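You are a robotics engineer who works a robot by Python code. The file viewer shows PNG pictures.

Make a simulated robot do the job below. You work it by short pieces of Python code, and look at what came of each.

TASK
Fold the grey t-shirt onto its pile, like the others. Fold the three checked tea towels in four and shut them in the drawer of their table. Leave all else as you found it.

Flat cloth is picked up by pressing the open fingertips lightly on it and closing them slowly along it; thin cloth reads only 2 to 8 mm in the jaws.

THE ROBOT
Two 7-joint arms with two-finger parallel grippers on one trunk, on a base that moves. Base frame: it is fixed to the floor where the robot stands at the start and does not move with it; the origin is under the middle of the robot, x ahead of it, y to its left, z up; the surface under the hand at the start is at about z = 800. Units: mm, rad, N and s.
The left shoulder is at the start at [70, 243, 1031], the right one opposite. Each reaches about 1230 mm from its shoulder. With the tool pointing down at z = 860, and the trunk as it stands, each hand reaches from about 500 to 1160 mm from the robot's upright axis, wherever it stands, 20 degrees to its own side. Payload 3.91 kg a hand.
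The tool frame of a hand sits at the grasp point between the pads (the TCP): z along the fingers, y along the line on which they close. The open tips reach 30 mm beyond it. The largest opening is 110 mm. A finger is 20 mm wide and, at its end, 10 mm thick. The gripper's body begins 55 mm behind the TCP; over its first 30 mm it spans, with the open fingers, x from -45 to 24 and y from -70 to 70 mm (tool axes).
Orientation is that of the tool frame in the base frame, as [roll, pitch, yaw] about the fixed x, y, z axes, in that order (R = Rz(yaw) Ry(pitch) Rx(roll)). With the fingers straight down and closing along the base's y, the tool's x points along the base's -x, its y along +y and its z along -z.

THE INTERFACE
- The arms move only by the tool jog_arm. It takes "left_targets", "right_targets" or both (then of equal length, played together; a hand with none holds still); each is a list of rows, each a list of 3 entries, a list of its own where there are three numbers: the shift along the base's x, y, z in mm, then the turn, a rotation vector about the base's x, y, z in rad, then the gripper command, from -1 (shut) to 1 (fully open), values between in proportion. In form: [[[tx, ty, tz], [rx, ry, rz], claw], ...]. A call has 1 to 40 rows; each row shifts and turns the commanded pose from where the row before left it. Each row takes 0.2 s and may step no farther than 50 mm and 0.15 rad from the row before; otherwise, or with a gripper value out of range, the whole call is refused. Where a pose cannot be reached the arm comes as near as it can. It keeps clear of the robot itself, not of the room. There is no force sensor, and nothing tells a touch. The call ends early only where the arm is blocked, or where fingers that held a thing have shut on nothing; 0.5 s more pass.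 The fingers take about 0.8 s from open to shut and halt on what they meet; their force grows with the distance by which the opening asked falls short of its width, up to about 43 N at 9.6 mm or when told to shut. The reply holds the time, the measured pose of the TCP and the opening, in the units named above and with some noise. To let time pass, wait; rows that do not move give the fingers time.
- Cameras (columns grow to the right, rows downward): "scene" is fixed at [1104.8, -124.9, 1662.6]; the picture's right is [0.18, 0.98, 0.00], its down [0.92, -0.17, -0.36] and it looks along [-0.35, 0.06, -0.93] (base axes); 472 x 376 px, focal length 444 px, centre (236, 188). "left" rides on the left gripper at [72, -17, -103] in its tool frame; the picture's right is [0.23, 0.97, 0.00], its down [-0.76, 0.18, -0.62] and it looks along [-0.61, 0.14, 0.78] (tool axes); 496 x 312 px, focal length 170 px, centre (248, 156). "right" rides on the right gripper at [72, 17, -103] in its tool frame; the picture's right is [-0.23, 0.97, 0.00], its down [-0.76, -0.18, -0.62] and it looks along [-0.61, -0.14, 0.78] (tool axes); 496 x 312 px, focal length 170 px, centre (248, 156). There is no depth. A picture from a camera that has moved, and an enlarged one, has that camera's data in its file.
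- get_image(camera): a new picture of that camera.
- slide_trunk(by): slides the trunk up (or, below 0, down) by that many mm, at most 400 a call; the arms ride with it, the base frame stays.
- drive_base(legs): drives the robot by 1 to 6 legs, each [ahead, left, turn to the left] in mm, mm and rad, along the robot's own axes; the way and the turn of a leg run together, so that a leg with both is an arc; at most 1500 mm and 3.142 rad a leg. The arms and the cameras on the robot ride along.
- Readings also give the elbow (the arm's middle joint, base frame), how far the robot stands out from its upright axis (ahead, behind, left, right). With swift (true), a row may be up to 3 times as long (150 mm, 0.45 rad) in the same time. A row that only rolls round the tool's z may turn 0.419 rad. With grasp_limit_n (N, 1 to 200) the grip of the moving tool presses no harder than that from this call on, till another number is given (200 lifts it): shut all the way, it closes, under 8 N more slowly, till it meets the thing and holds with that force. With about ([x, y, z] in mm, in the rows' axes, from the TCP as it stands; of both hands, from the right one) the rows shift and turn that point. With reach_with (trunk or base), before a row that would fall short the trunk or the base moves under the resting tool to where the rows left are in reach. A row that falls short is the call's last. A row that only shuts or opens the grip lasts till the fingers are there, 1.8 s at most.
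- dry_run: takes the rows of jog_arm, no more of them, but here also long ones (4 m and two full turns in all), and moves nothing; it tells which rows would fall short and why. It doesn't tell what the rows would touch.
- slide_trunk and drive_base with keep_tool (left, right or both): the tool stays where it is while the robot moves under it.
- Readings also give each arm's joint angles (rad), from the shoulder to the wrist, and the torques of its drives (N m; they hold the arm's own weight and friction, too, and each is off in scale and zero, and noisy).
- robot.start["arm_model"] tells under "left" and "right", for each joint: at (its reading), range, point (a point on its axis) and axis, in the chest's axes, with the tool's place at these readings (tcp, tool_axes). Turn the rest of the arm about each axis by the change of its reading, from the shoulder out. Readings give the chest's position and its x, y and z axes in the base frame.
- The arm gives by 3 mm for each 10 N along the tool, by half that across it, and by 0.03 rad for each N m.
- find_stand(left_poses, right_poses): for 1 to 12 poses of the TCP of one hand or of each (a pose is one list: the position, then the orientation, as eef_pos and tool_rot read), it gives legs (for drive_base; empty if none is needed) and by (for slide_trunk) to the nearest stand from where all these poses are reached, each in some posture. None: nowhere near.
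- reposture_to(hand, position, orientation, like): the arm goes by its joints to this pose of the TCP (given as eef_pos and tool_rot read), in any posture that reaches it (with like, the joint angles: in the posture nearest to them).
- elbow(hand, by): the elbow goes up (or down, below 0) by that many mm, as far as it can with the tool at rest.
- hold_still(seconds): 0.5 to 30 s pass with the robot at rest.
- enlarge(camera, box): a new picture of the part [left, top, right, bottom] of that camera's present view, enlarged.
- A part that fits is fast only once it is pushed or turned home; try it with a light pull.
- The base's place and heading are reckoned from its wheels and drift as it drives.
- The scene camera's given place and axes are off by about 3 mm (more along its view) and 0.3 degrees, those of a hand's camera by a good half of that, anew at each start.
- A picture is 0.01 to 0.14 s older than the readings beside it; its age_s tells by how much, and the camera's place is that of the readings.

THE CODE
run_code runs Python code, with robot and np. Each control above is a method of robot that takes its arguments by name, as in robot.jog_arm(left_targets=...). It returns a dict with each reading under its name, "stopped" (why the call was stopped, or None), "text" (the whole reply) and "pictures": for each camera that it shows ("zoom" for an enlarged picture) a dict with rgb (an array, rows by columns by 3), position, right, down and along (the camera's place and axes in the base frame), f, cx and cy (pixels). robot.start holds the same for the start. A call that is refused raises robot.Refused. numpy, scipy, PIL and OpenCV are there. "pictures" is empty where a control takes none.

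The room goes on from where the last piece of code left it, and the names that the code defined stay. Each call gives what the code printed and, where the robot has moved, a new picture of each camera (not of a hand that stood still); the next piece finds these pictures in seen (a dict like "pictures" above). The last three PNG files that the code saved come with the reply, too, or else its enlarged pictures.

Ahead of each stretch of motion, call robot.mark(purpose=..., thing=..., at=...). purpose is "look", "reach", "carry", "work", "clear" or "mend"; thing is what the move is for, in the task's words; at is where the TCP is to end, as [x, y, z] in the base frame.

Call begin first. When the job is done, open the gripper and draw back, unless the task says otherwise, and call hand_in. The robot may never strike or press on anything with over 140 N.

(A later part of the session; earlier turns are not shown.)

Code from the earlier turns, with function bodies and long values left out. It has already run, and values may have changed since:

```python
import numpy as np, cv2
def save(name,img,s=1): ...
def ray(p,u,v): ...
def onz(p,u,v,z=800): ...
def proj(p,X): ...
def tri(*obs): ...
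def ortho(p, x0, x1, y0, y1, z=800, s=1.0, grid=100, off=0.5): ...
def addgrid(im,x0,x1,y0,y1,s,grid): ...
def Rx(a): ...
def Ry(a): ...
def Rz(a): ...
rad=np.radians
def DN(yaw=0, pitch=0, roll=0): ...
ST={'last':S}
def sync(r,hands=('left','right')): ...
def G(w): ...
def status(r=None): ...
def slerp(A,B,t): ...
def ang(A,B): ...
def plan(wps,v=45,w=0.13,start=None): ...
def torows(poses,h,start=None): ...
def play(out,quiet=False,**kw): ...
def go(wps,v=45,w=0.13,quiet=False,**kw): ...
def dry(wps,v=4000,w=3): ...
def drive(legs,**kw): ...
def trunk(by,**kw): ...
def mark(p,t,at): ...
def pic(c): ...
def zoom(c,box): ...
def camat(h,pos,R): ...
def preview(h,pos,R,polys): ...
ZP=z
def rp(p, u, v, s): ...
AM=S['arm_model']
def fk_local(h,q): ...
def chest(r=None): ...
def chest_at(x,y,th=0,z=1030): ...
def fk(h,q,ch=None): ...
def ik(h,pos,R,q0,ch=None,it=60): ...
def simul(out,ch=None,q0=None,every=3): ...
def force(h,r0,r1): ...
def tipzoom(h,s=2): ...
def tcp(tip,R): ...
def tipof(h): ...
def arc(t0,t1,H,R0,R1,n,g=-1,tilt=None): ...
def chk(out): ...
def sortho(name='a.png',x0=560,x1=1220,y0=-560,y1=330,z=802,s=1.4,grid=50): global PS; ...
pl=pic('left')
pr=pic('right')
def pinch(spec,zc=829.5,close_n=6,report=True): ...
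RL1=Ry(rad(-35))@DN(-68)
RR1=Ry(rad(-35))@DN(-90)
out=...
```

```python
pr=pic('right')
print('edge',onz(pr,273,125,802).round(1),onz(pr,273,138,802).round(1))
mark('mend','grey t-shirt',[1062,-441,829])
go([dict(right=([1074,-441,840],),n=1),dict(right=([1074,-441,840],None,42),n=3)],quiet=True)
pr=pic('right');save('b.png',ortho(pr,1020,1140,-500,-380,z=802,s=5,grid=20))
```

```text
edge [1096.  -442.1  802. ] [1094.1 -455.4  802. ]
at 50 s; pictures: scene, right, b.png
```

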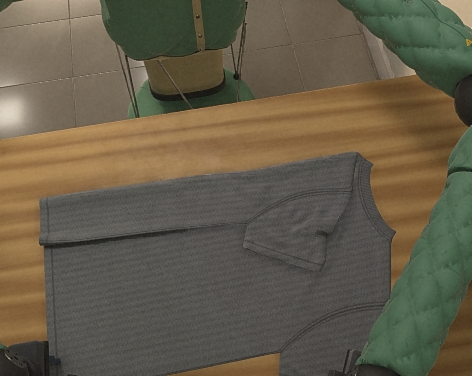

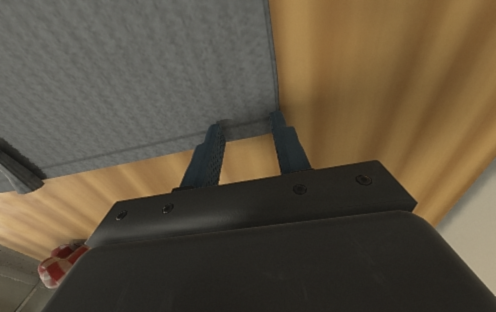

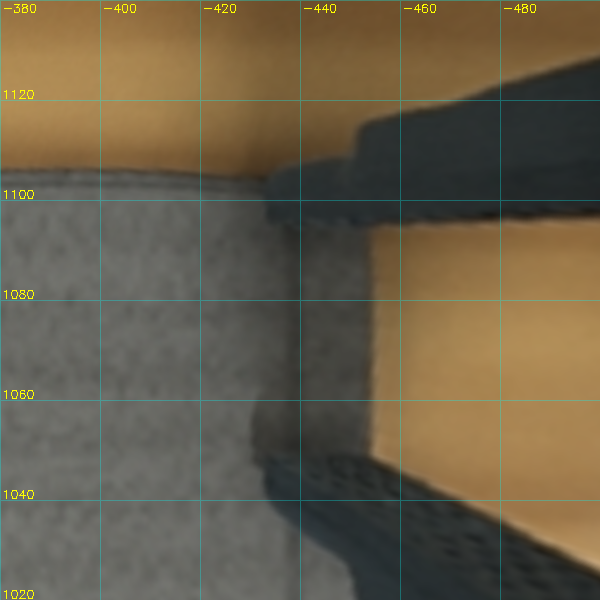

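```python
r0=ST['last']
r1=go([dict(right=([1075,-441,829],),v=5)],quiet=True);print(force('right',r0,r1),r1['right_eef_pos'])
r=go([dict(right=([1060,-441,829],None,0),n=8),dict(right=(),n=2)])
save('a.png',np.hstack([tipzoom('left'),tipzoom('right')]),1.4)
```

```text
[ 1.8 -1.3  5.2] [1075.9, -440.1, 832.1]
left [1181.7, 54.1, 832.1] err [0.7 0.1 2.6] rerr 0.004 w 3.4 elb [779.0, 366.0, 1049.0] q [ 1.61  0.55 -1.64  1.28  1.61 -1.52 -1.35]
right [1061.7, -440.0, 832.0] err [1.7 1.  3. ] rerr 0.004 w 3.7 elb [666.0, -736.0, 1152.0] q [ 1.93  0.81 -2.09  1.64 -1.35  1.3  -0.83]
base [223.0, -119.0, -0.007] out [1020.0, 270.0, 580.0, 710.0] chest [233.9, -122.0, 1030.6] t 52.8 stopped: None
at 53 s; pictures: scene, right, a.png
```

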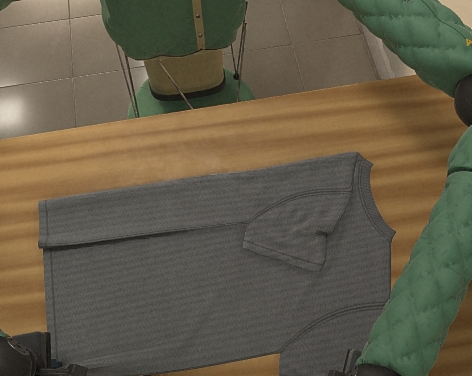

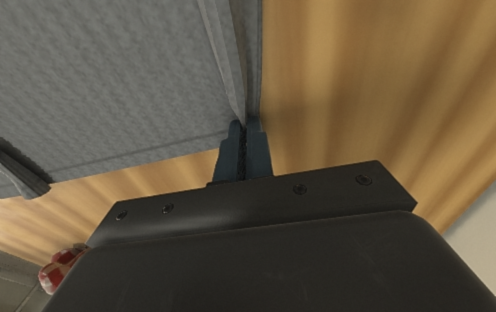

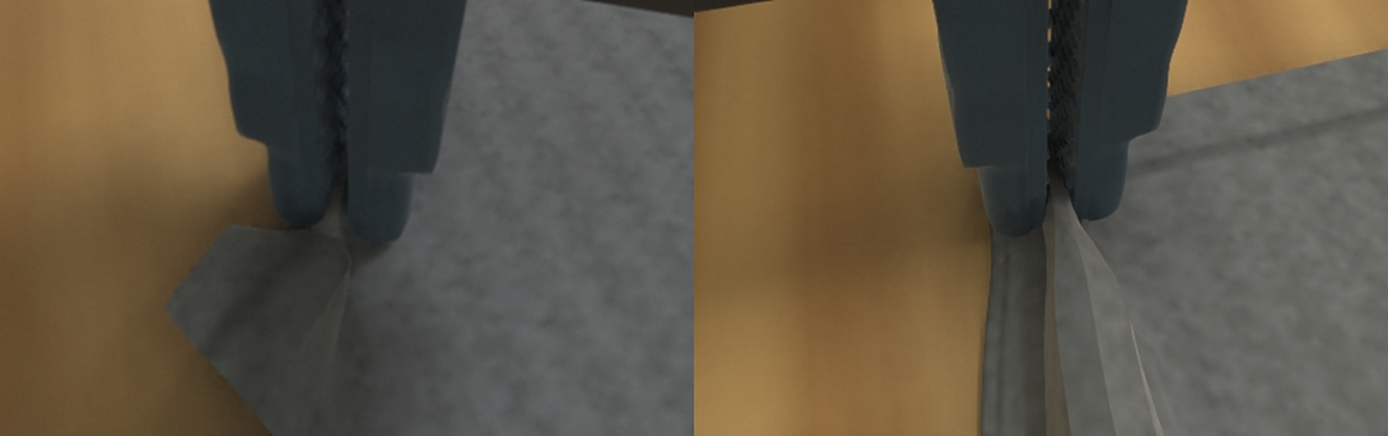

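```python
out=dict(left=arc([1181,54,802],[848,54,822],130,DN(-120),RL1,18),right=arc([1060,-441,802],[945,-441,816],48,DN(-90),RR1,18))
mark('work','grey t-shirt',out['left'][-1][0])
r=play(out)
sortho()
```

```text
left [830.5, 54.7, 846.6] err [-0.3  0.7  0. ] rerr 0.002 w 3.2 elb [629.0, 548.0, 1041.0] q [ 1.62  0.98 -1.68  2.45  0.91 -1.46  0.35]
right [928.6, -440.0, 840.3] err [ 0.8  1.  -0.3] rerr 0.002 w 3.5 elb [536.0, -837.0, 1129.0] q [ 2.03  1.11 -2.17  2.23 -2.13  1.06 -0.29]
base [223.0, -119.0, -0.007] out [740.0, 270.0, 750.0, 810.0] chest [231.5, -121.8, 1029.2] t 56.9 stopped: None
at 57 s; pictures: scene, right, left, a.png
```

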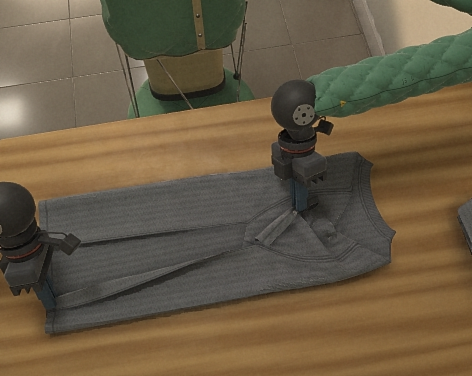

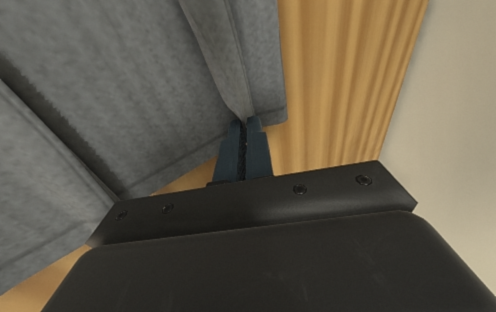

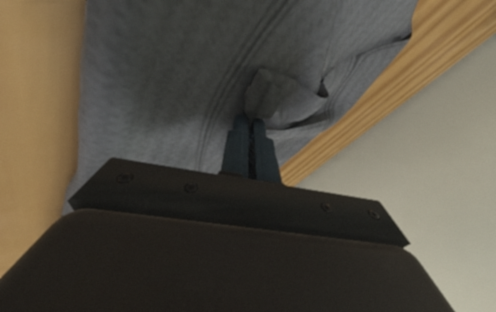

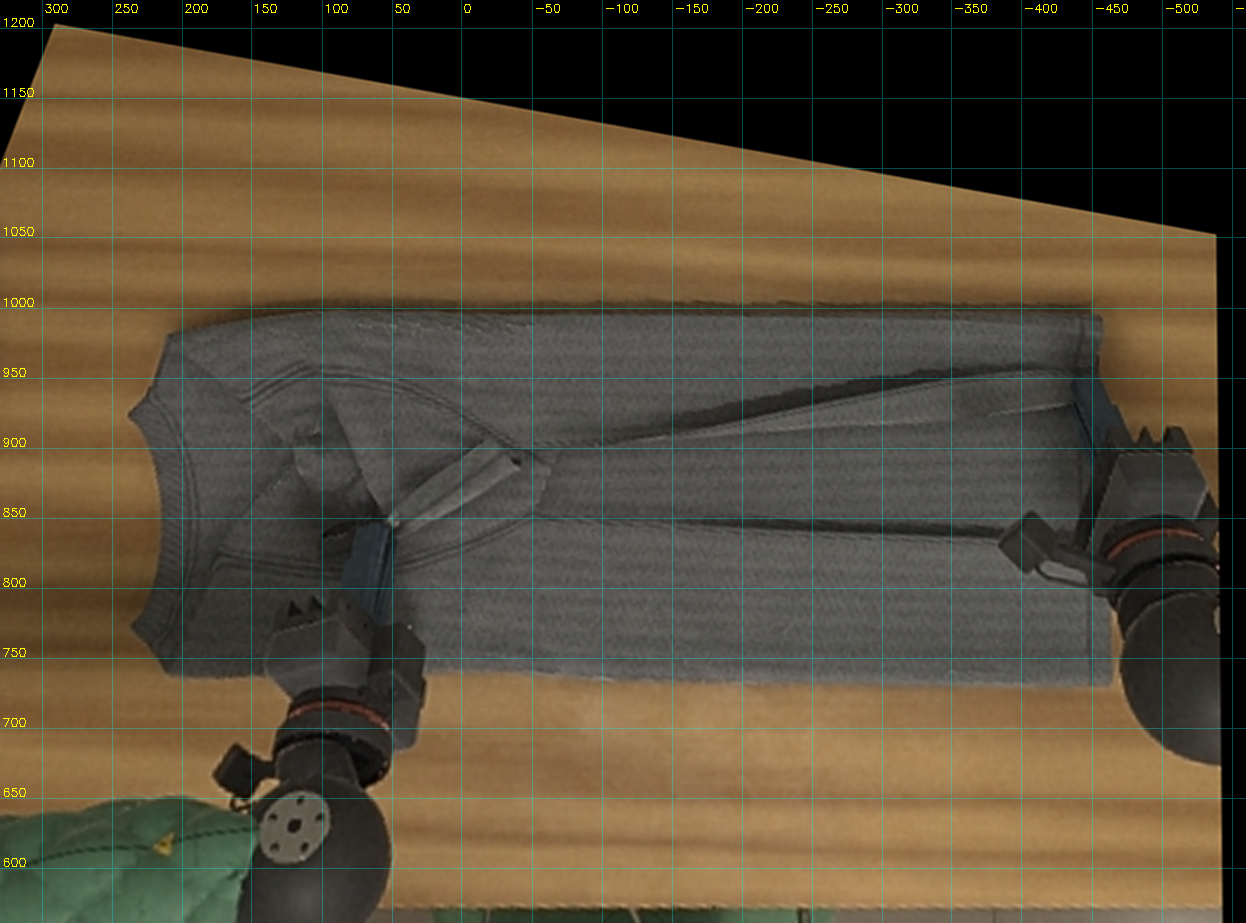

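```python
mark('clear','grey t-shirt',[800,60,960])
RLa=Ry(rad(-12))@DN(-64);RRa=Ry(rad(-12))@DN(-90)
r=go([dict(left=(tcp([848,54,823],RLa),RLa,0),right=(tcp([945,-441,816],RRa),RRa,0),n=3),
      dict(left=(tcp([842,51,825],RLa),None,26),right=(tcp([938,-441,816],RRa),None,26),n=2),dict(left=(),right=(),n=1),
      dict(left=(tcp([800,30,825],RLa),),right=(tcp([895,-441,818],RRa),),n=4),
      dict(left=([790,40,890],),right=([875,-441,885],),n=2),
      dict(left=([790,150,980],DN(-30),44),right=([900,-400,990],DN(-45),44))])
sortho()
zs=zoom('scene',[30,140,400,345]);save('b.png',zs['rgb'][::-1,::-1].astype(float).clip(0,150)*1.7,2.6)
```

```text
left [789.6, 150.1, 980.1] err [-0.4  0.1  0.1] rerr 0.002 w 44.2 elb [558.0, 591.0, 1094.0] q [ 1.8   1.13 -1.5   2.27  1.82 -1.71  0.65]
right [900.5, -398.6, 989.8] err [ 0.5  1.4 -0.2] rerr 0.004 w 44.6 elb [577.0, -787.0, 1213.0] q [ 2.18  0.95 -2.01  2.01 -1.24  1.49 -1.4 ]
base [223.0, -119.0, -0.007] out [740.0, 270.0, 800.0, 760.0] chest [231.6, -120.9, 1030.1] t 62.6 stopped: None
at 63 s; pictures: scene, right, left, a.png, b.png
```

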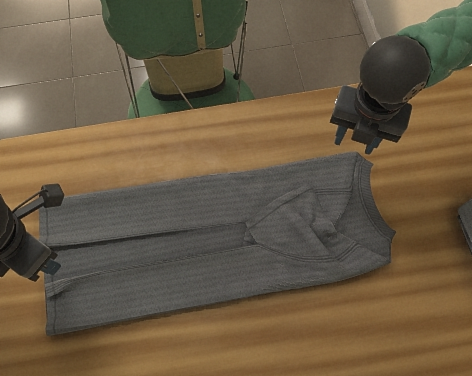

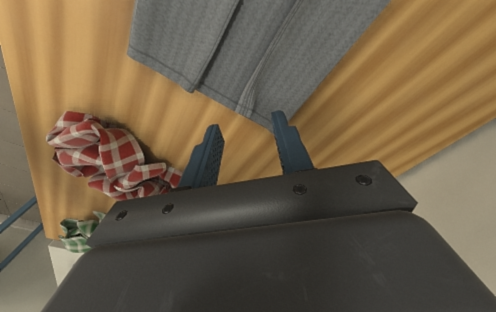

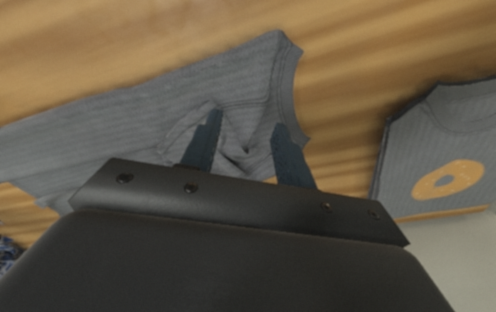

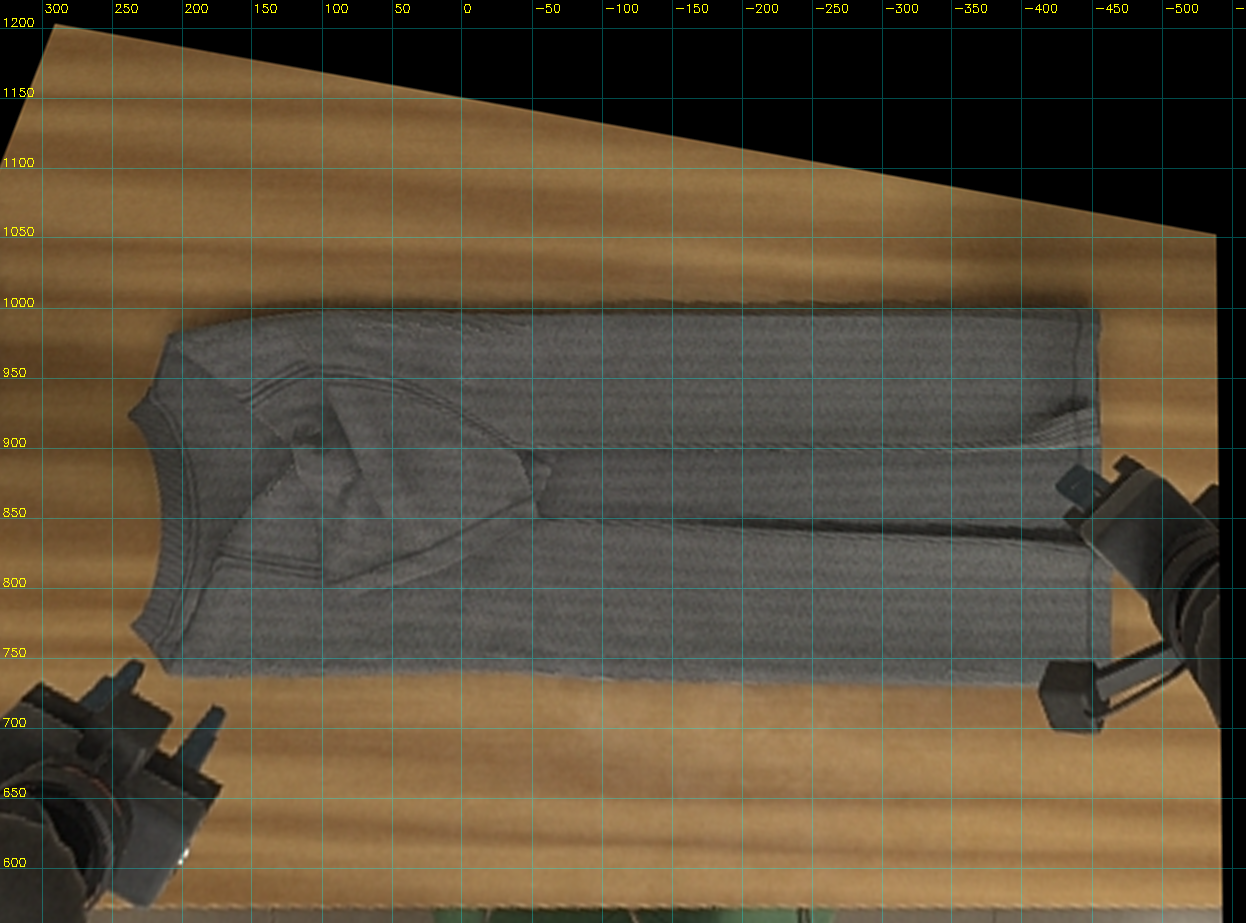

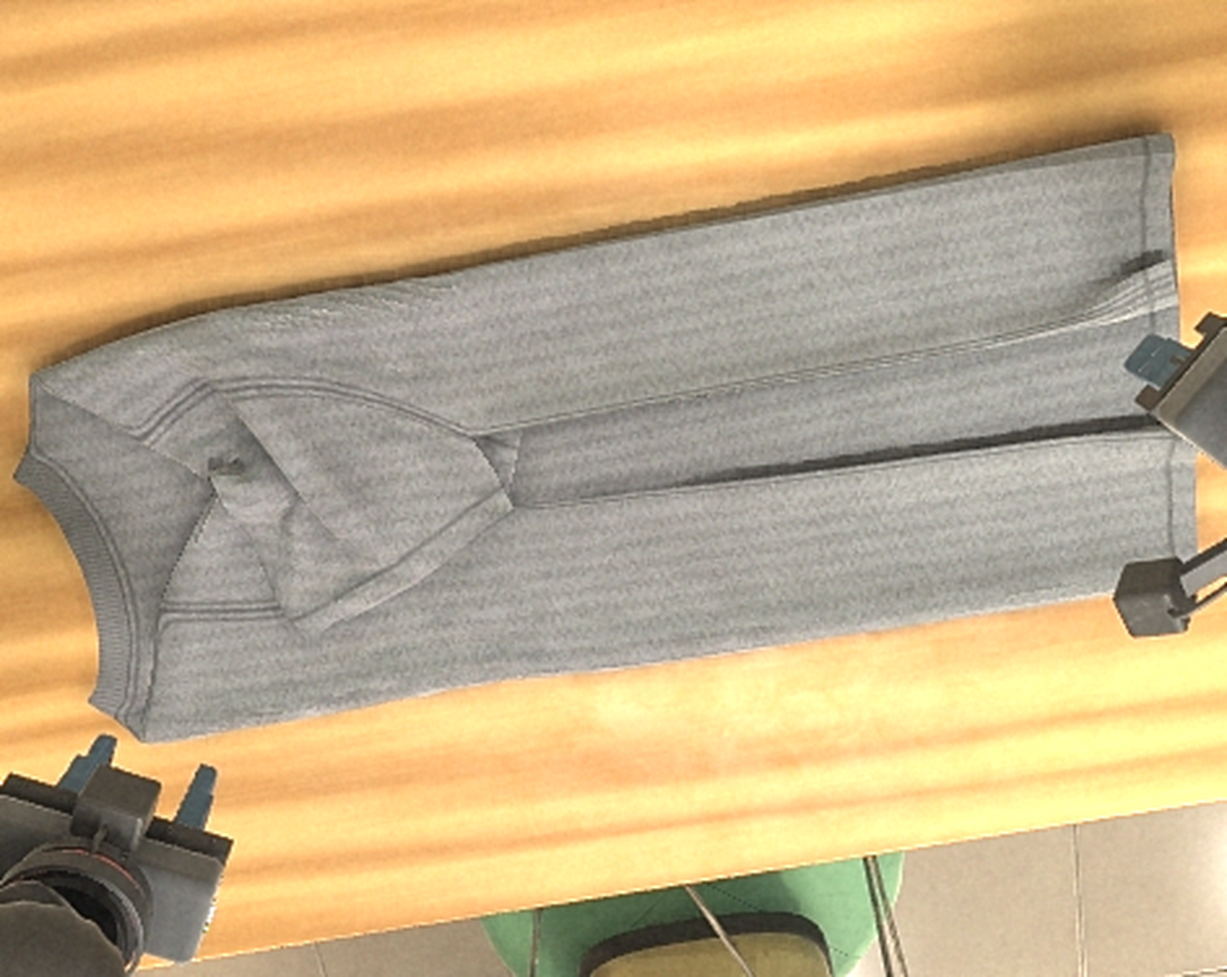

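```python
wp=[dict(left=([751,-436,885],DN(0),42),right=([977,-429,885],DN(0),42))]
out=plan(wp);simul(out,every=0);dry(out)
mark('reach','grey t-shirt',[751,-420,832])
r=play(out)
pl=pic('left');pr=pic('right')
save('a.png',np.hstack([ortho(pl,680,860,-520,-360,z=804,s=4,grid=20),ortho(pr,880,1060,-520,-360,z=804,s=4,grid=20)]))
```

```text
left worst 0.000 elbow min [ 596.   58. 1098.] max [ 829.  566. 1124.]
right worst 0.000 elbow min [ 583. -784. 1157.] max [ 622. -773. 1207.]
every row is in reach
left [750.0, -436.8, 884.5] err [-1.  -0.8 -0.5] rerr 0.003 w 41.3 elb [826.0, 59.0, 1122.0] q [ 1.74 -0.04 -1.62  1.78  1.72 -1.48  1.82]
right [977.1, -428.5, 884.7] err [ 0.1  0.5 -0.3] rerr 0.003 w 41.6 elb [619.0, -775.0, 1164.0] q [ 2.    0.92 -2.03  1.87 -1.37  1.39 -2.28]
base [223.0, -119.0, -0.007] out [820.0, 270.0, 310.0, 750.0] chest [233.5, -125.1, 1030.3] t 66.0 stopped: None
at 66 s; pictures: scene, right, left, a.png
```

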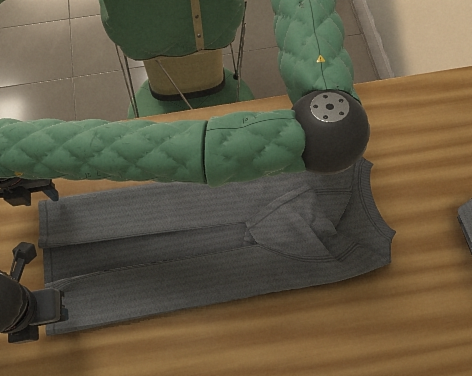

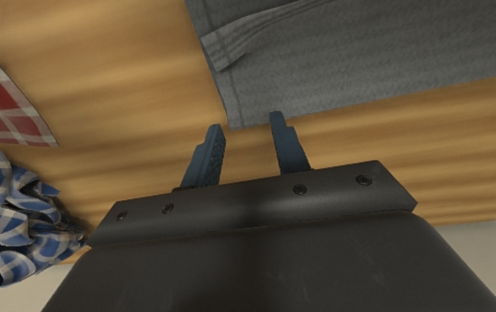

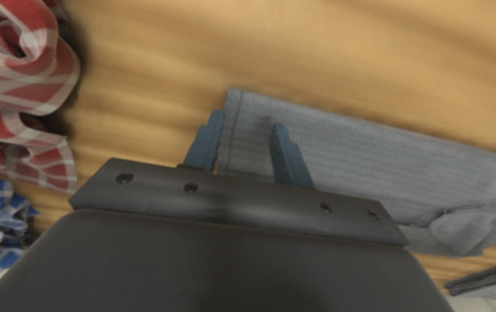

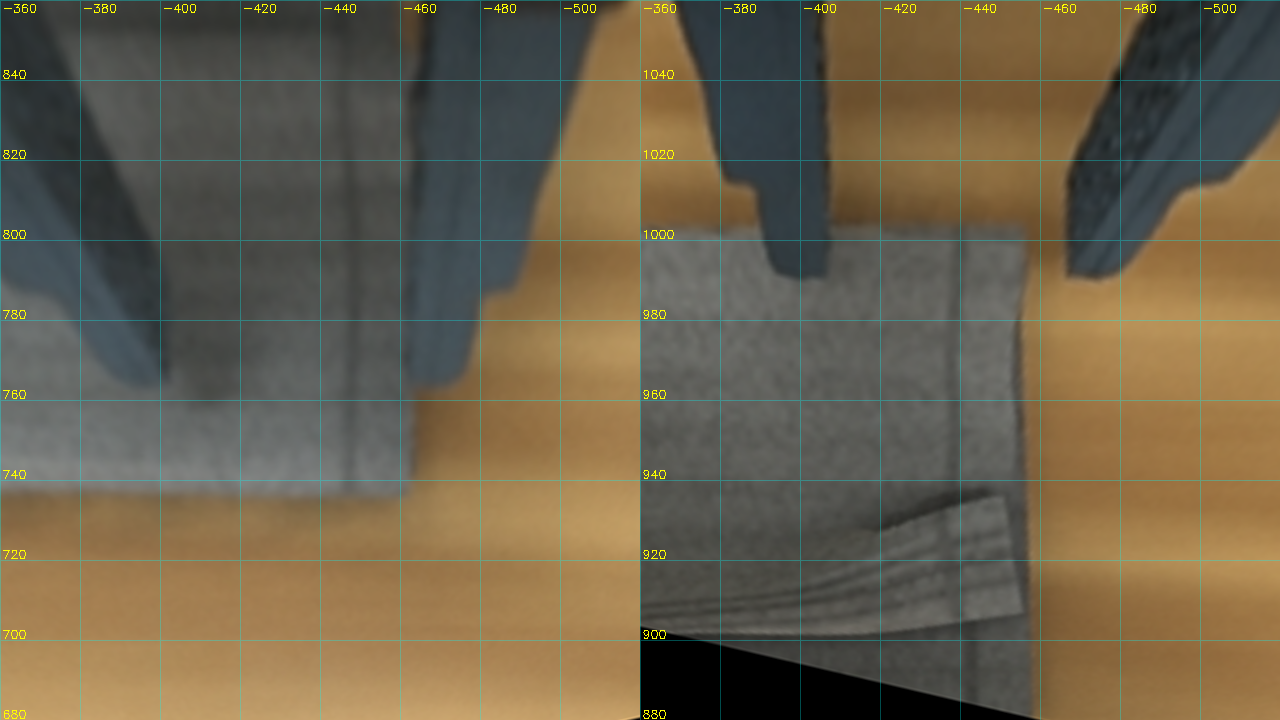

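```python
r=pinch(dict(left=([756,-432],DN(0),[0,15]),right=([980,-427],DN(0),[0,15])),zc=831.5,close_n=8)
save('a.png',np.hstack([tipzoom('left'),tipzoom('right')]),1.4)
```

```text
left touch z 834.9 F [-0.4 -0.7  7.8]
right touch z 835.1 F [-2.  -0.2  6. ]
left [755.4, -418.0, 834.7] err [-0.6 -1.   3.2] rerr 0.003 w 8.8 elb [831.0, 75.0, 1099.0] q [ 1.7  -0.01 -1.68  1.82  1.66 -1.42  1.82]
right [980.9, -411.6, 834.2] err [0.9 0.4 2.7] rerr 0.004 w 6.9 elb [639.0, -764.0, 1146.0] q [ 1.93  0.88 -2.04  1.86 -1.41  1.33 -2.24]
base [223.0, -119.0, -0.007] out [820.0, 270.0, 310.0, 740.0] chest [232.5, -125.2, 1029.8] t 70.7 stopped: None
at 71 s; pictures: scene, right, left, a.png
```

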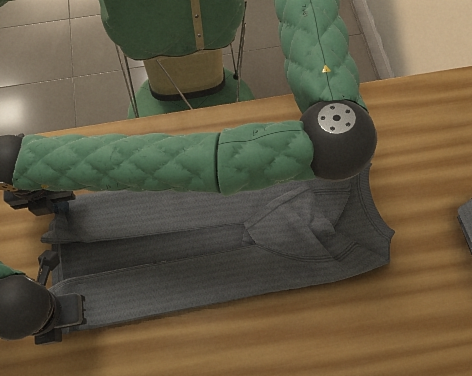

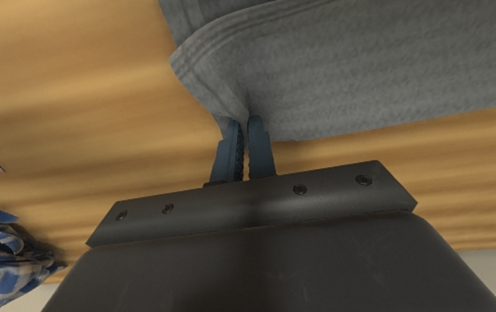

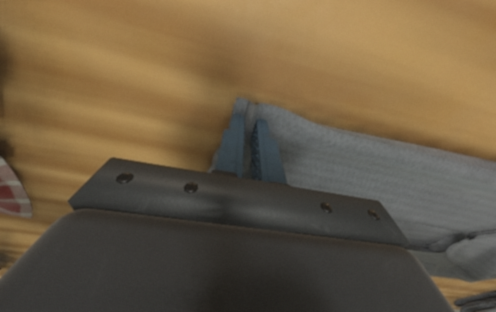

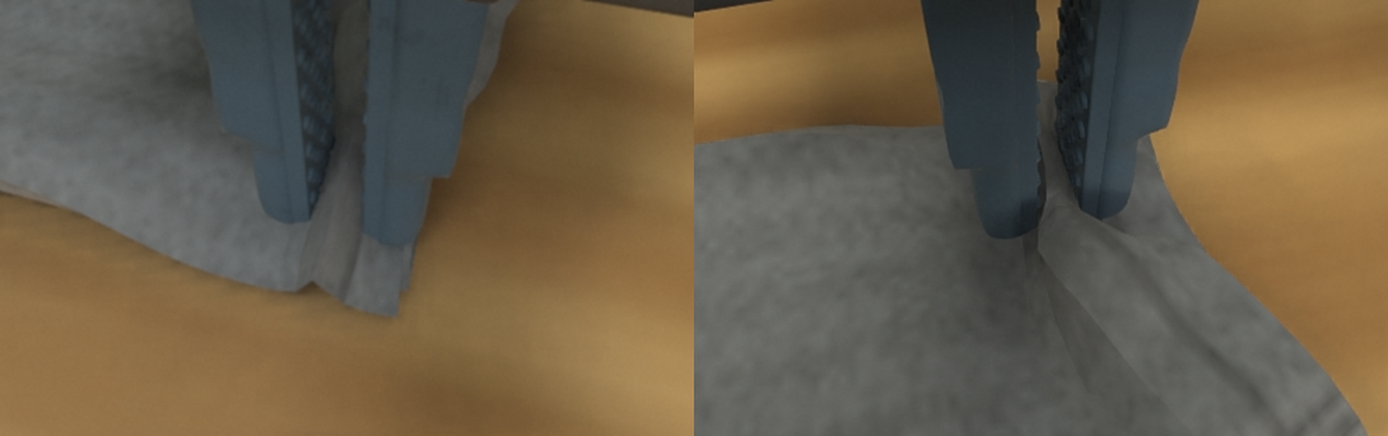

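```python
R1=DN(0,0,-15)
out=dict(left=arc([756,-417,804],[756,156,824],200,DN(0),R1,26),right=arc([980,-412,804],[980,159,824],200,DN(0),R1,26))
chk(out);simul(out,every=0);dry(out)
```

```text
left 26 max step 42.8 0.012
right 26 max step 42.7 0.012
left worst 0.001 elbow min [ 476.   76. 1026.] max [ 831.  628. 1173.]
right worst 0.001 elbow min [ 642. -763. 1147.] max [ 797. -232. 1278.]
every row is in reach
at 71 s; pictures: scene
```

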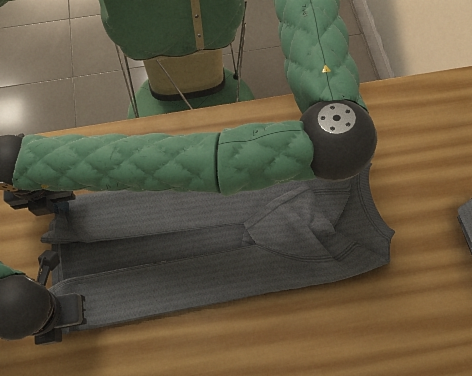

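```python
mark('work','grey t-shirt',out['left'][-1][0])
r=robot.elbow(hand='left',by=170);ST['last']=r;status(r)
simul(out,every=0)
```

```text
left [755.6, -417.7, 834.6] err [-0.4 -0.7  3.1] rerr 0.003 w 8.8 elb [772.0, 25.0, 1271.0] q [ 2.06 -0.11 -1.99  1.82  1.99 -1.03  1.71]
right [981.0, -411.5, 834.1] err [1.  0.5 2.6] rerr 0.003 w 6.9 elb [640.0, -763.0, 1146.0] q [ 1.93  0.88 -2.04  1.86 -1.41  1.33 -2.24]
base [223.0, -119.0, -0.007] out [820.0, 270.0, 310.0, 740.0] chest [232.1, -125.5, 1030.6] t 72.4 stopped: None
left worst 0.001 elbow min [ 476.   29. 1113.] max [ 773.  621. 1344.]
right worst 0.001 elbow min [ 642. -763. 1147.] max [ 797. -231. 1278.]
at 72 s; pictures: scene
```

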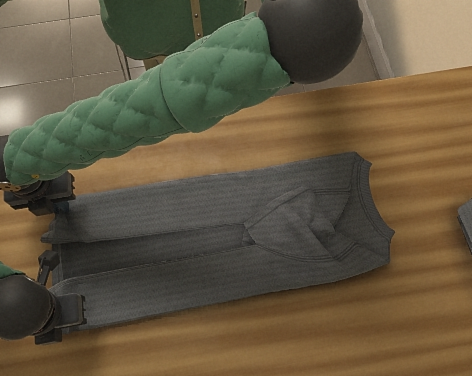

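```python
r=play(out)
sortho()
pl=pic('left');pr=pic('right')
save('b.png',np.hstack([ortho(pl,680,860,100,260,z=808,s=4,grid=20),ortho(pr,880,1060,100,260,z=808,s=4,grid=20)]))
```

```text
left [755.7, 163.8, 853.2] err [-0.3  0.   0.2] rerr 0.004 w 8.3 elb [479.0, 624.0, 1112.0] q [ 2.1   1.26 -2.12  2.37  1.77 -1.2   1.04]
right [980.2, 168.2, 853.2] err [0.2 1.4 0.2] rerr 0.004 w 3.8 elb [798.0, -239.0, 1176.0] q [ 1.88 -0.18 -1.96  1.24 -1.2   1.52 -1.85]
base [223.0, -119.0, -0.007] out [810.0, 270.0, 840.0, 320.0] chest [232.5, -115.6, 1029.2] t 78.6 stopped: None
at 81 s; pictures: scene, right, left, a.png, b.png
```

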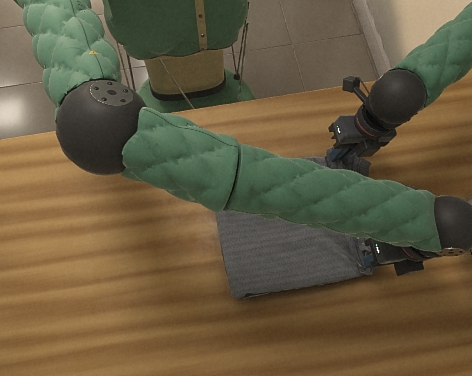

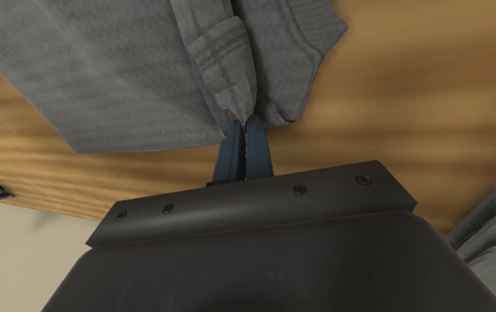

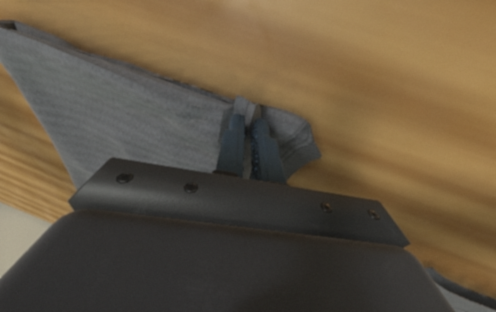

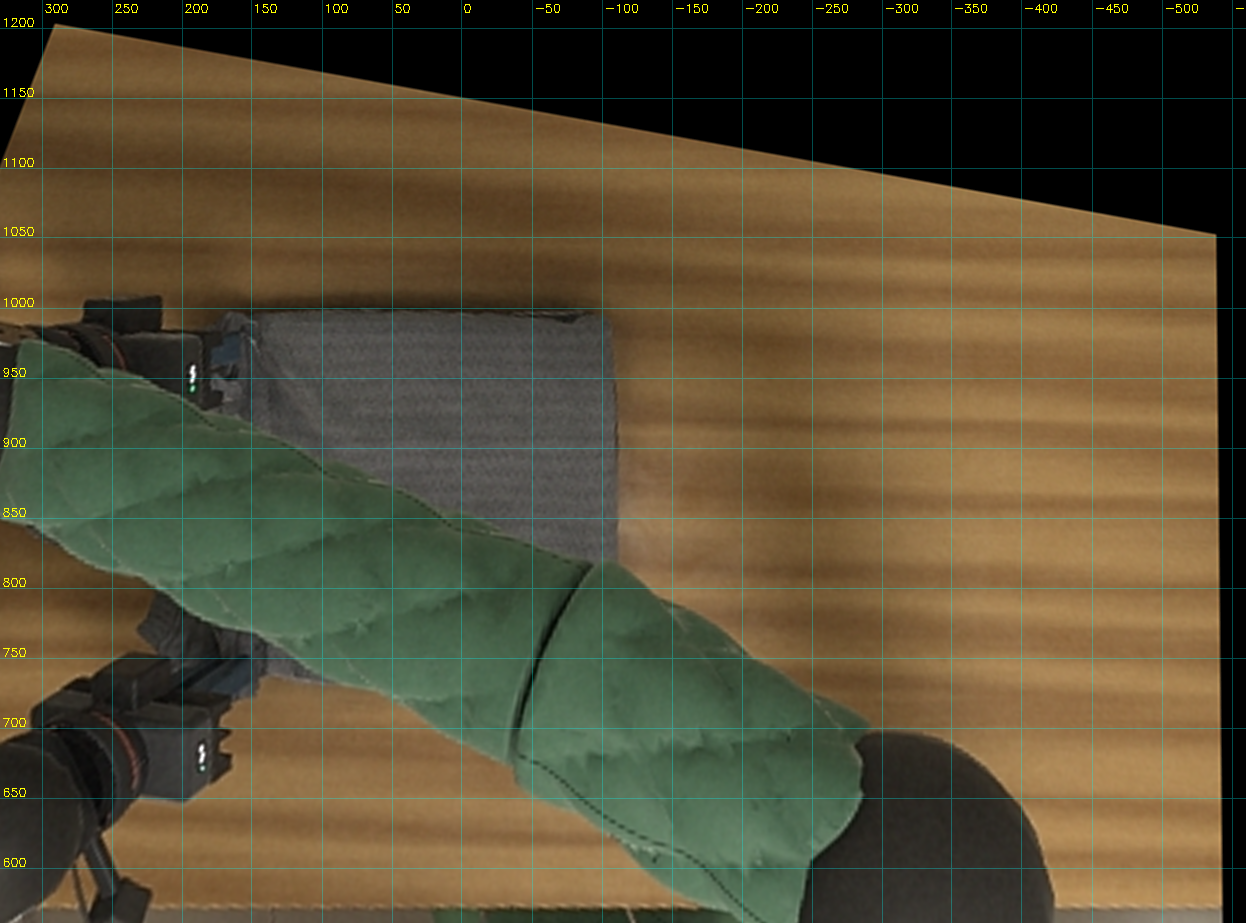

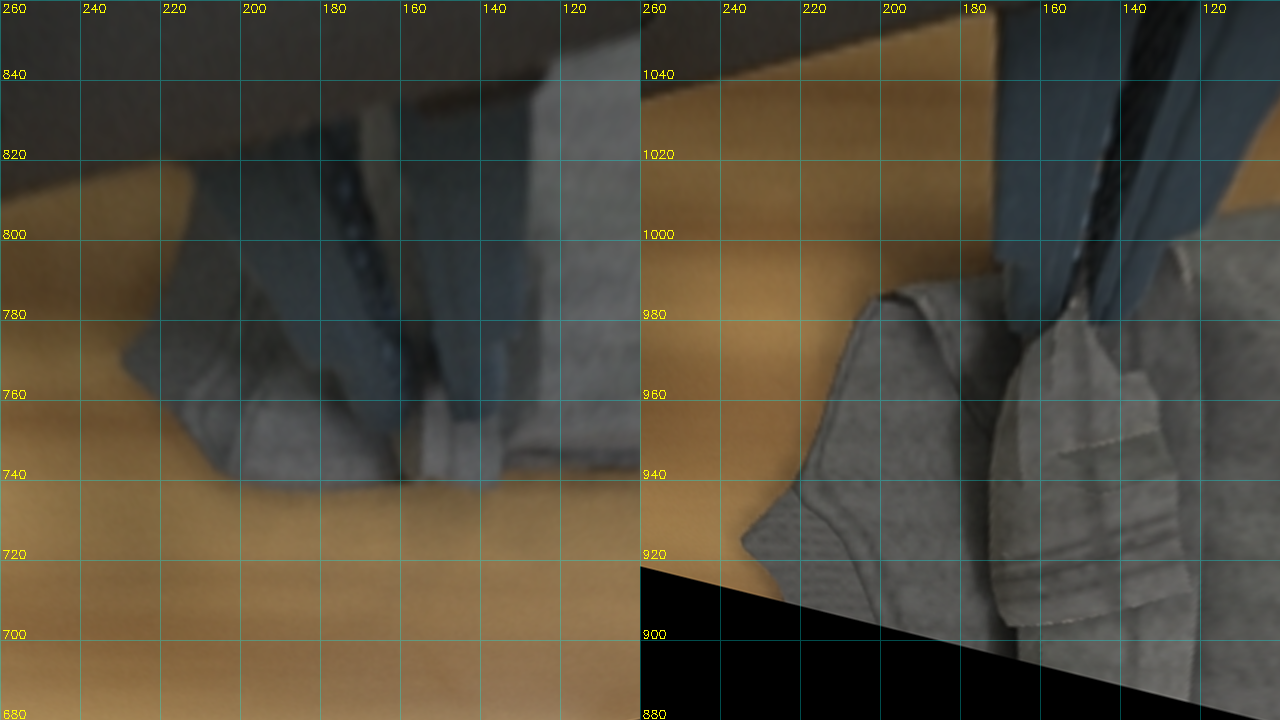

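```python
mark('clear','grey t-shirt',[757,190,900])
Ra=DN(0,0,-8)
r=go([dict(left=(tcp([756,154,823],Ra),Ra,30),right=(tcp([980,156,822],Ra),Ra,28),n=3),dict(left=(),right=(),n=1),
      dict(left=(tcp([757,205,822],Ra),),right=(tcp([980,207,821],Ra),),n=5),
      dict(left=([758,205,885],DN(0),34),right=([975,207,885],DN(0),34),n=2),
      dict(left=([760,178,915],None,44),right=([968,178,915],None,44),n=2)])
pl=pic('left');pr=pic('right')
save('a.png',np.hstack([ortho(pl,680,900,100,260,z=810,s=4,grid=20),ortho(pr,850,1070,100,260,z=810,s=4,grid=20)]))
z=zoom('left',[150,30,350,160]);z2=zoom('right',[150,0,350,140]);save('b.png',np.hstack([z['rgb'][::-1,::-1],z2['rgb'][::-1,::-1]]).astype(float).clip(0,170)*1.5,1.4)
```

```text
left [759.6, 177.2, 914.6] err [-0.4 -0.8 -0.4] rerr 0.006 w 43.5 elb [502.0, 605.0, 1160.0] q [ 2.22  1.17 -2.1   2.37  1.78 -1.45  1.12]
right [968.2, 177.9, 914.9] err [ 0.2 -0.1 -0.1] rerr 0.003 w 44.0 elb [802.0, -295.1, 1198.0] q [ 1.91 -0.07 -1.84  1.35 -1.18  1.37 -1.82]
base [223.0, -119.0, -0.007] out [800.0, 270.0, 820.0, 310.0] chest [232.7, -116.2, 1029.8] t 85.7 stopped: None
at 86 s; pictures: scene, right, left, a.png, b.png
```

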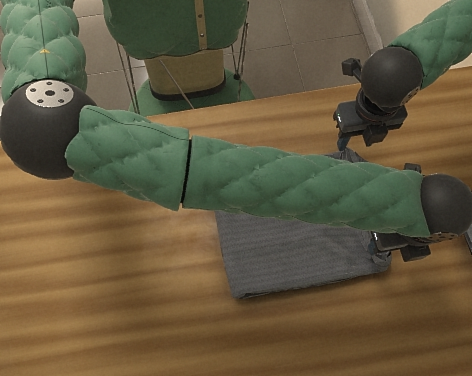

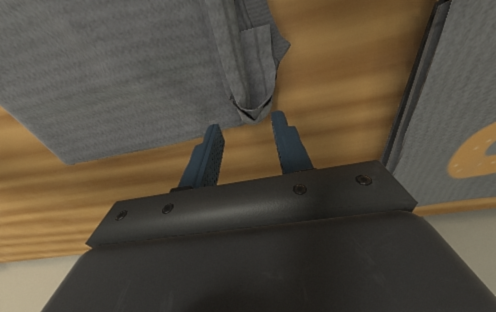

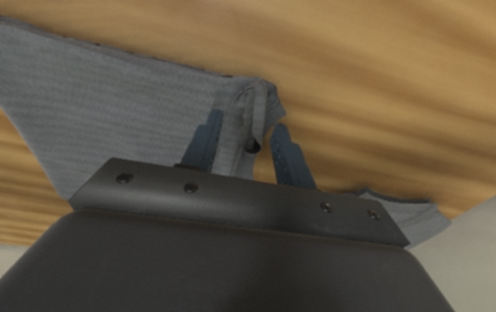

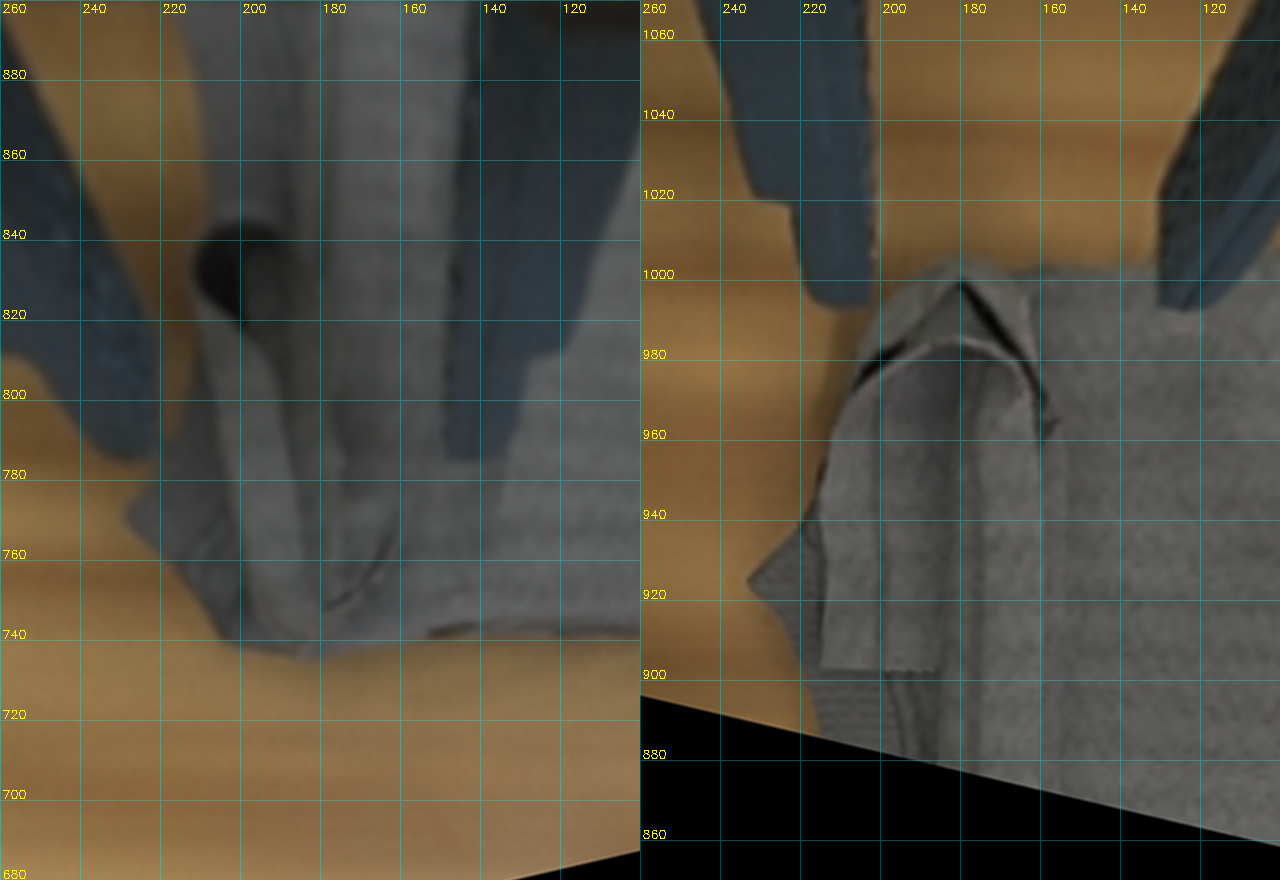

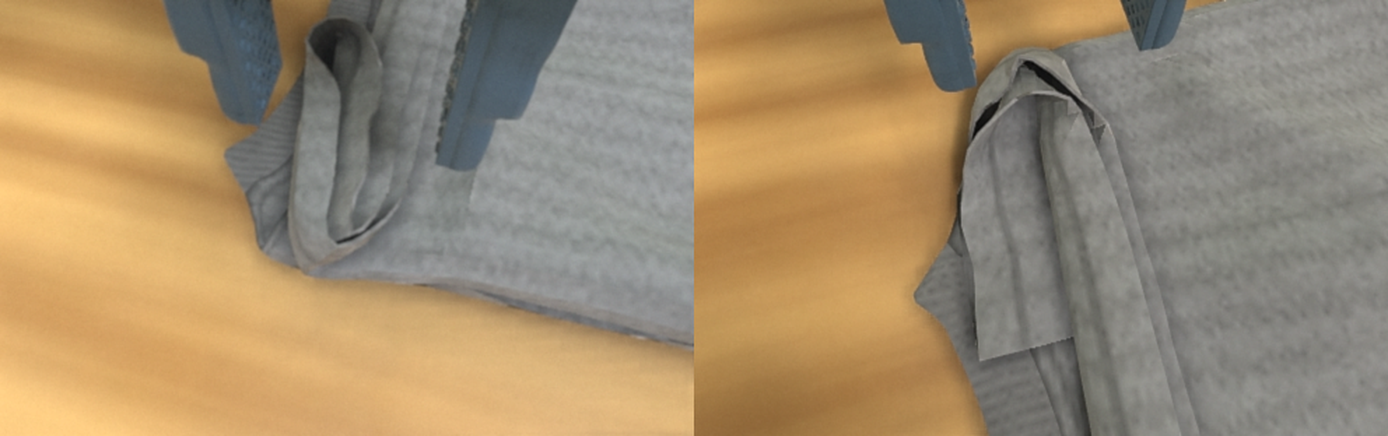

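```python
save('a.png',ortho(ZP,840,1280,330,700,z=828,s=2,grid=20))
def swivel_to(h,q,pos,R,ch,zel):
    q=np.array(q,float);lim=np.array(AM[h]['range'])
    for k in range(200):
        q,e=ik(h,pos,R,q,ch);p,Q,pts,axs=fk(h,q,ch)
        dz=zel-pts[3][2]
        if abs(dz)<3:break
        J=np.vstack([np.cross(axs,p-pts).T/300,axs.T]);n=np.linalg.svd(J)[2][-1]
        g=sum(n[i]*np.cross(axs[i],pts[3]-pts[i])[2] for i in range(3))
        q=q+n*np.sign(g*dz)*0.02
    return q
def carry_path(zl=812,ZH=1135,xf=1226,yc=502,Lh=273,zend=846,pl=(768,163),pr=(968,163),offl=98,offr=-102,tilt=38):
    o={'left':[],'right':[]}
    c0=np.array([(pl[0]+pr[0])/2,pl[1]]);hw=(pr[0]-pl[0])/2
    c1=np.array([xf,yc+(offl+offr)/2])
    n1=9
    for i in range(1,n1+1):
        s=i/n1;z=zl+(ZH-zl)*(1-np.cos(np.pi*s))/2*.5+(ZH-zl)*s*.5
        for h,p in (('left',pl),('right',pr)):
            R=DN(0);o[h].append([tcp([p[0],p[1]-50*s,z],R),R,-1])
    c0=c0+[0,-50];n2=22
    for i in range(1,n2+1):
        s=(1-np.cos(np.pi*i/n2))/2*.6+.4*i/n2;a=-90*min(1,s*1.15);c=c0+(c1-c0)*s
        for h,sg in (('left',-1),('right',1)):
            d=Rz(rad(a))@np.array([sg*hw,0,0])
            R=(Rx(rad(8*s)) if h=='left' else np.eye(3))@Ry(-rad(tilt*s))@DN(a)
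            o[h].append([tcp([c[0]+d[0],c[1]+d[1],ZH],R),R,-1])
    return o
def lay_path(cur,xf,Lh,ztop,zend,n=16,tilt0=38,tilt1=38):
    o={'left':[],'right':[]}
    for h in o:
        t0=cur[h][0]+30*cur[h][1][:,2];R0=cur[h][1];R1=Ry(-rad(tilt1-tilt0))@R0
        zt=ztop+Lh-6
        for z in np.linspace(t0[2],zt,3)[1:]: o[h].append([tcp([xf,t0[1],z],R0),R0,-1])
        for i in range(1,n+1):
            s=i/n;R=slerp(R0,R1,s)
            o[h].append([tcp([xf-Lh*s,t0[1],zt+(zend-zt)*s+12*np.sin(np.pi*s)],R),R,-1])
    return o
cp=carry_path();lp=lay_path({h:cp[h][-1] for h in cp},1226,273,828,846)
full={h:cp[h]+lp[h] for h in cp}
for b in [(280,-120,20),(260,-150,22),(285,-170,20)]:
  for zel in (1350,):
    ch=chest_at(b[0],b[1],rad(b[2]))
    q0={'left':swivel_to('left',ST['last']['left_joint angles'],np.array([768,163,842.]),DN(0),ch,zel),'right':ik('right',np.array([968,163,842.]),DN(0),ST['last']['right_joint angles'],ch)[0]}
    print(b,zel,{h:(q0[h].round(2),fk(h,q0[h],ch)[2][3].round()) for h in q0})
    simul(full,ch,q0,every=10 if b[0]==280 else 0)
```

```text
(280, -120, 20) 1350 {'left': (array([ 2.33,  0.47, -2.43,  2.27,  1.91, -0.85,  1.02]), array([ 536.,  472., 1351.])), 'right': (array([ 1.92,  0.37, -2.01,  1.74, -1.28,  1.22, -1.55]), array([ 943., -311., 1193.]))}
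left 9 [ 775.  125. 1165.] e0.001 elb [ 408.  457. 1438.] [ 2.63  0.55 -2.12  2.05  2.39 -1.34  0.75]
left 19 [ 975.  383. 1163.] e0.000 elb [ 446.  548. 1323.] [ 2.36  0.71 -2.1   1.65  1.94 -1.3  -0.46]
left 29 [1200.  589. 1159.] e0.000 elb [ 595.  509. 1228.] [ 2.02  0.52 -1.96  0.87  1.87 -1.05 -1.65]
left 39 [1088.  597. 1021.] e0.000 elb [ 472.  602. 1197.] [ 2.05  0.81 -2.08  1.38  1.67 -0.85 -1.4 ]
left 48 [935. 597. 869.] e0.000 elb [ 338.  657. 1137.] [ 2.05  1.09 -2.23  1.78  1.35 -0.72 -1.16]
left worst 0.001 elbow min [ 338.  449. 1137.] max [ 602.  657. 1444.]
right 9 [ 975.  117. 1165.] e0.000 elb [ 877. -373. 1328.] [ 2.22  0.44 -1.84  1.61 -1.01  1.58 -1.66]
right 19 [1099.  228. 1163.] e0.000 elb [ 857. -239. 1349.] [ 2.23  0.19 -2.03  1.27 -1.18  1.41 -0.95]
right 29 [1200.  392. 1159.] e0.000 elb [ 816.  -27. 1262.] [ 2.07 -0.22 -2.17  0.62 -1.31  1.3  -0.45]
right 39 [1088.  400. 1021.] e0.000 elb [ 816.  -59. 1297.] [ 2.14 -0.16 -2.24  1.13 -1.4   1.16 -0.02]
right 48 [935. 400. 870.] e0.000 elb [ 787.  -18. 1294.] [ 2.15 -0.26 -2.29  1.46 -1.51  1.08  0.42]
right worst 0.001 elbow min [ 787. -378. 1204.] max [ 940.  -11. 1349.]
(260, -150, 22) 1350 {'left': (array([ 2.32,  0.46, -2.44,  2.2 ,  1.95, -0.86,  0.91]), array([ 502.,  447., 1347.])), 'right': (array([ 1.91,  0.36, -2.01,  1.67, -1.27,  1.24, -1.57]), array([ 931., -312., 1186.]))}
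left worst 0.001 elbow min [ 336.  418. 1145.] max [ 621.  620. 1444.]
right worst 0.117 elbow min [ 771. -377. 1173.] max [ 928.   32. 1338.]
(285, -170, 20) 1350 {'left': (array([ 2.37,  0.55, -2.51,  2.27,  1.91, -0.86,  0.92]), array([ 506.,  448., 1349.])), 'right': (array([ 1.9 ,  0.28, -2.  ,  1.65, -1.26,  1.23, -1.54]), array([ 946., -312., 1188.]))}
left worst 0.001 elbow min [ 333.  417. 1138.] max [ 614.  608. 1441.]
right worst 0.037 elbow min [ 787. -380. 1074.] max [ 943.    8. 1342.]
at 86 s; pictures: a.png
```

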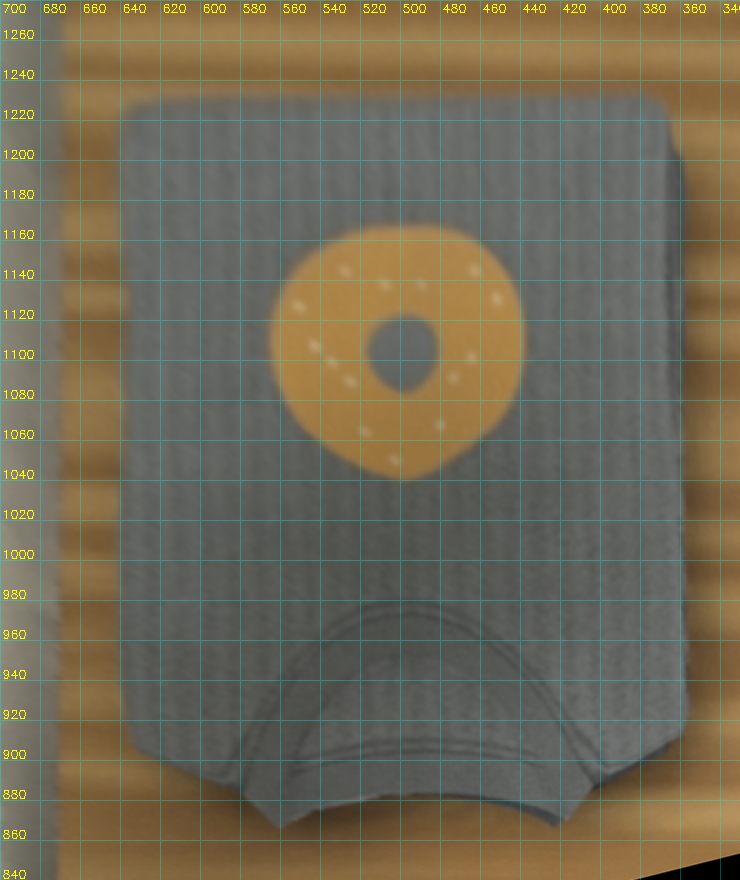

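```python
def sim2(out,ch,q0):
    res={}
    for h in out:
        q=q0[h];E=[];Q=[];worst=0
        for p,R,g in out[h]:
            q,e=ik(h,p,R,q,ch,it=25);E.append(fk(h,q,ch)[2][3]);Q.append(q);worst=max(worst,e)
        res[h]=(np.array(E),np.array(Q),worst)
    return res
cp=carry_path(yc=500);lp=lay_path({h:cp[h][-1] for h in cp},1226,273,828,846)
full={h:cp[h]+lp[h] for h in cp}
for b in [(285,-140,20,0),(285,-150,20,120),(285,-170,22,150),(260,-150,22,150),(285,-170,16,150)]:
    ch=chest_at(b[0],b[1],rad(b[2]),1030+b[3])
    q0={'left':swivel_to('left',ST['last']['left_joint angles'],np.array([768,163,842.]),DN(0),ch,1350+b[3]*.5),'right':ik('right',np.array([968,163,842.]),DN(0),ST['last']['right_joint angles'],ch)[0]}
    s=sim2(full,ch,q0)
    print(b,'L elb ymax %.0f'%s['left'][0][:,1].max(),'err',round(s['left'][2],3),round(s['right'][2],3),'min q4',s['left'][1][:,3].min().round(2),s['right'][1][:,3].min().round(2),'q2 R min',s['right'][1][:,1].min().round(2),'q3',abs(s['left'][1][:,2]).max().round(2),'q0L',q0['left'].round(2))
```

```text
(285, -140, 20, 0) L elb ymax 638 err 0.001 0.001 min q4 0.81 0.44 q2 R min -0.3 q3 2.43 q0L [ 2.35  0.51 -2.46  2.27  1.91 -0.86  0.98]
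(285, -150, 20, 120) L elb ymax 627 err 0.001 0.001 min q4 0.93 0.62 q2 R min -0.35 q3 2.54 q0L [ 2.17  0.43 -2.56  2.24  1.66 -0.71  1.14]
(285, -170, 22, 150) L elb ymax 604 err 0.001 0.001 min q4 0.86 0.6 q2 R min -0.35 q3 2.55 q0L [ 2.13  0.4  -2.59  2.2   1.63 -0.67  1.11]
(260, -150, 22, 150) L elb ymax 616 err 0.001 0.001 min q4 0.79 0.59 q2 R min -0.3 q3 2.55 q0L [ 2.12  0.34 -2.57  2.15  1.69 -0.65  1.1 ]
(285, -170, 16, 150) L elb ymax 614 err 0.001 0.019 min q4 0.97 0.4 q2 R min -0.38 q3 2.55 q0L [ 2.1   0.61 -2.57  2.26  1.52 -0.79  1.17]
at 86 s; pictures: none, as the robot has not moved
```

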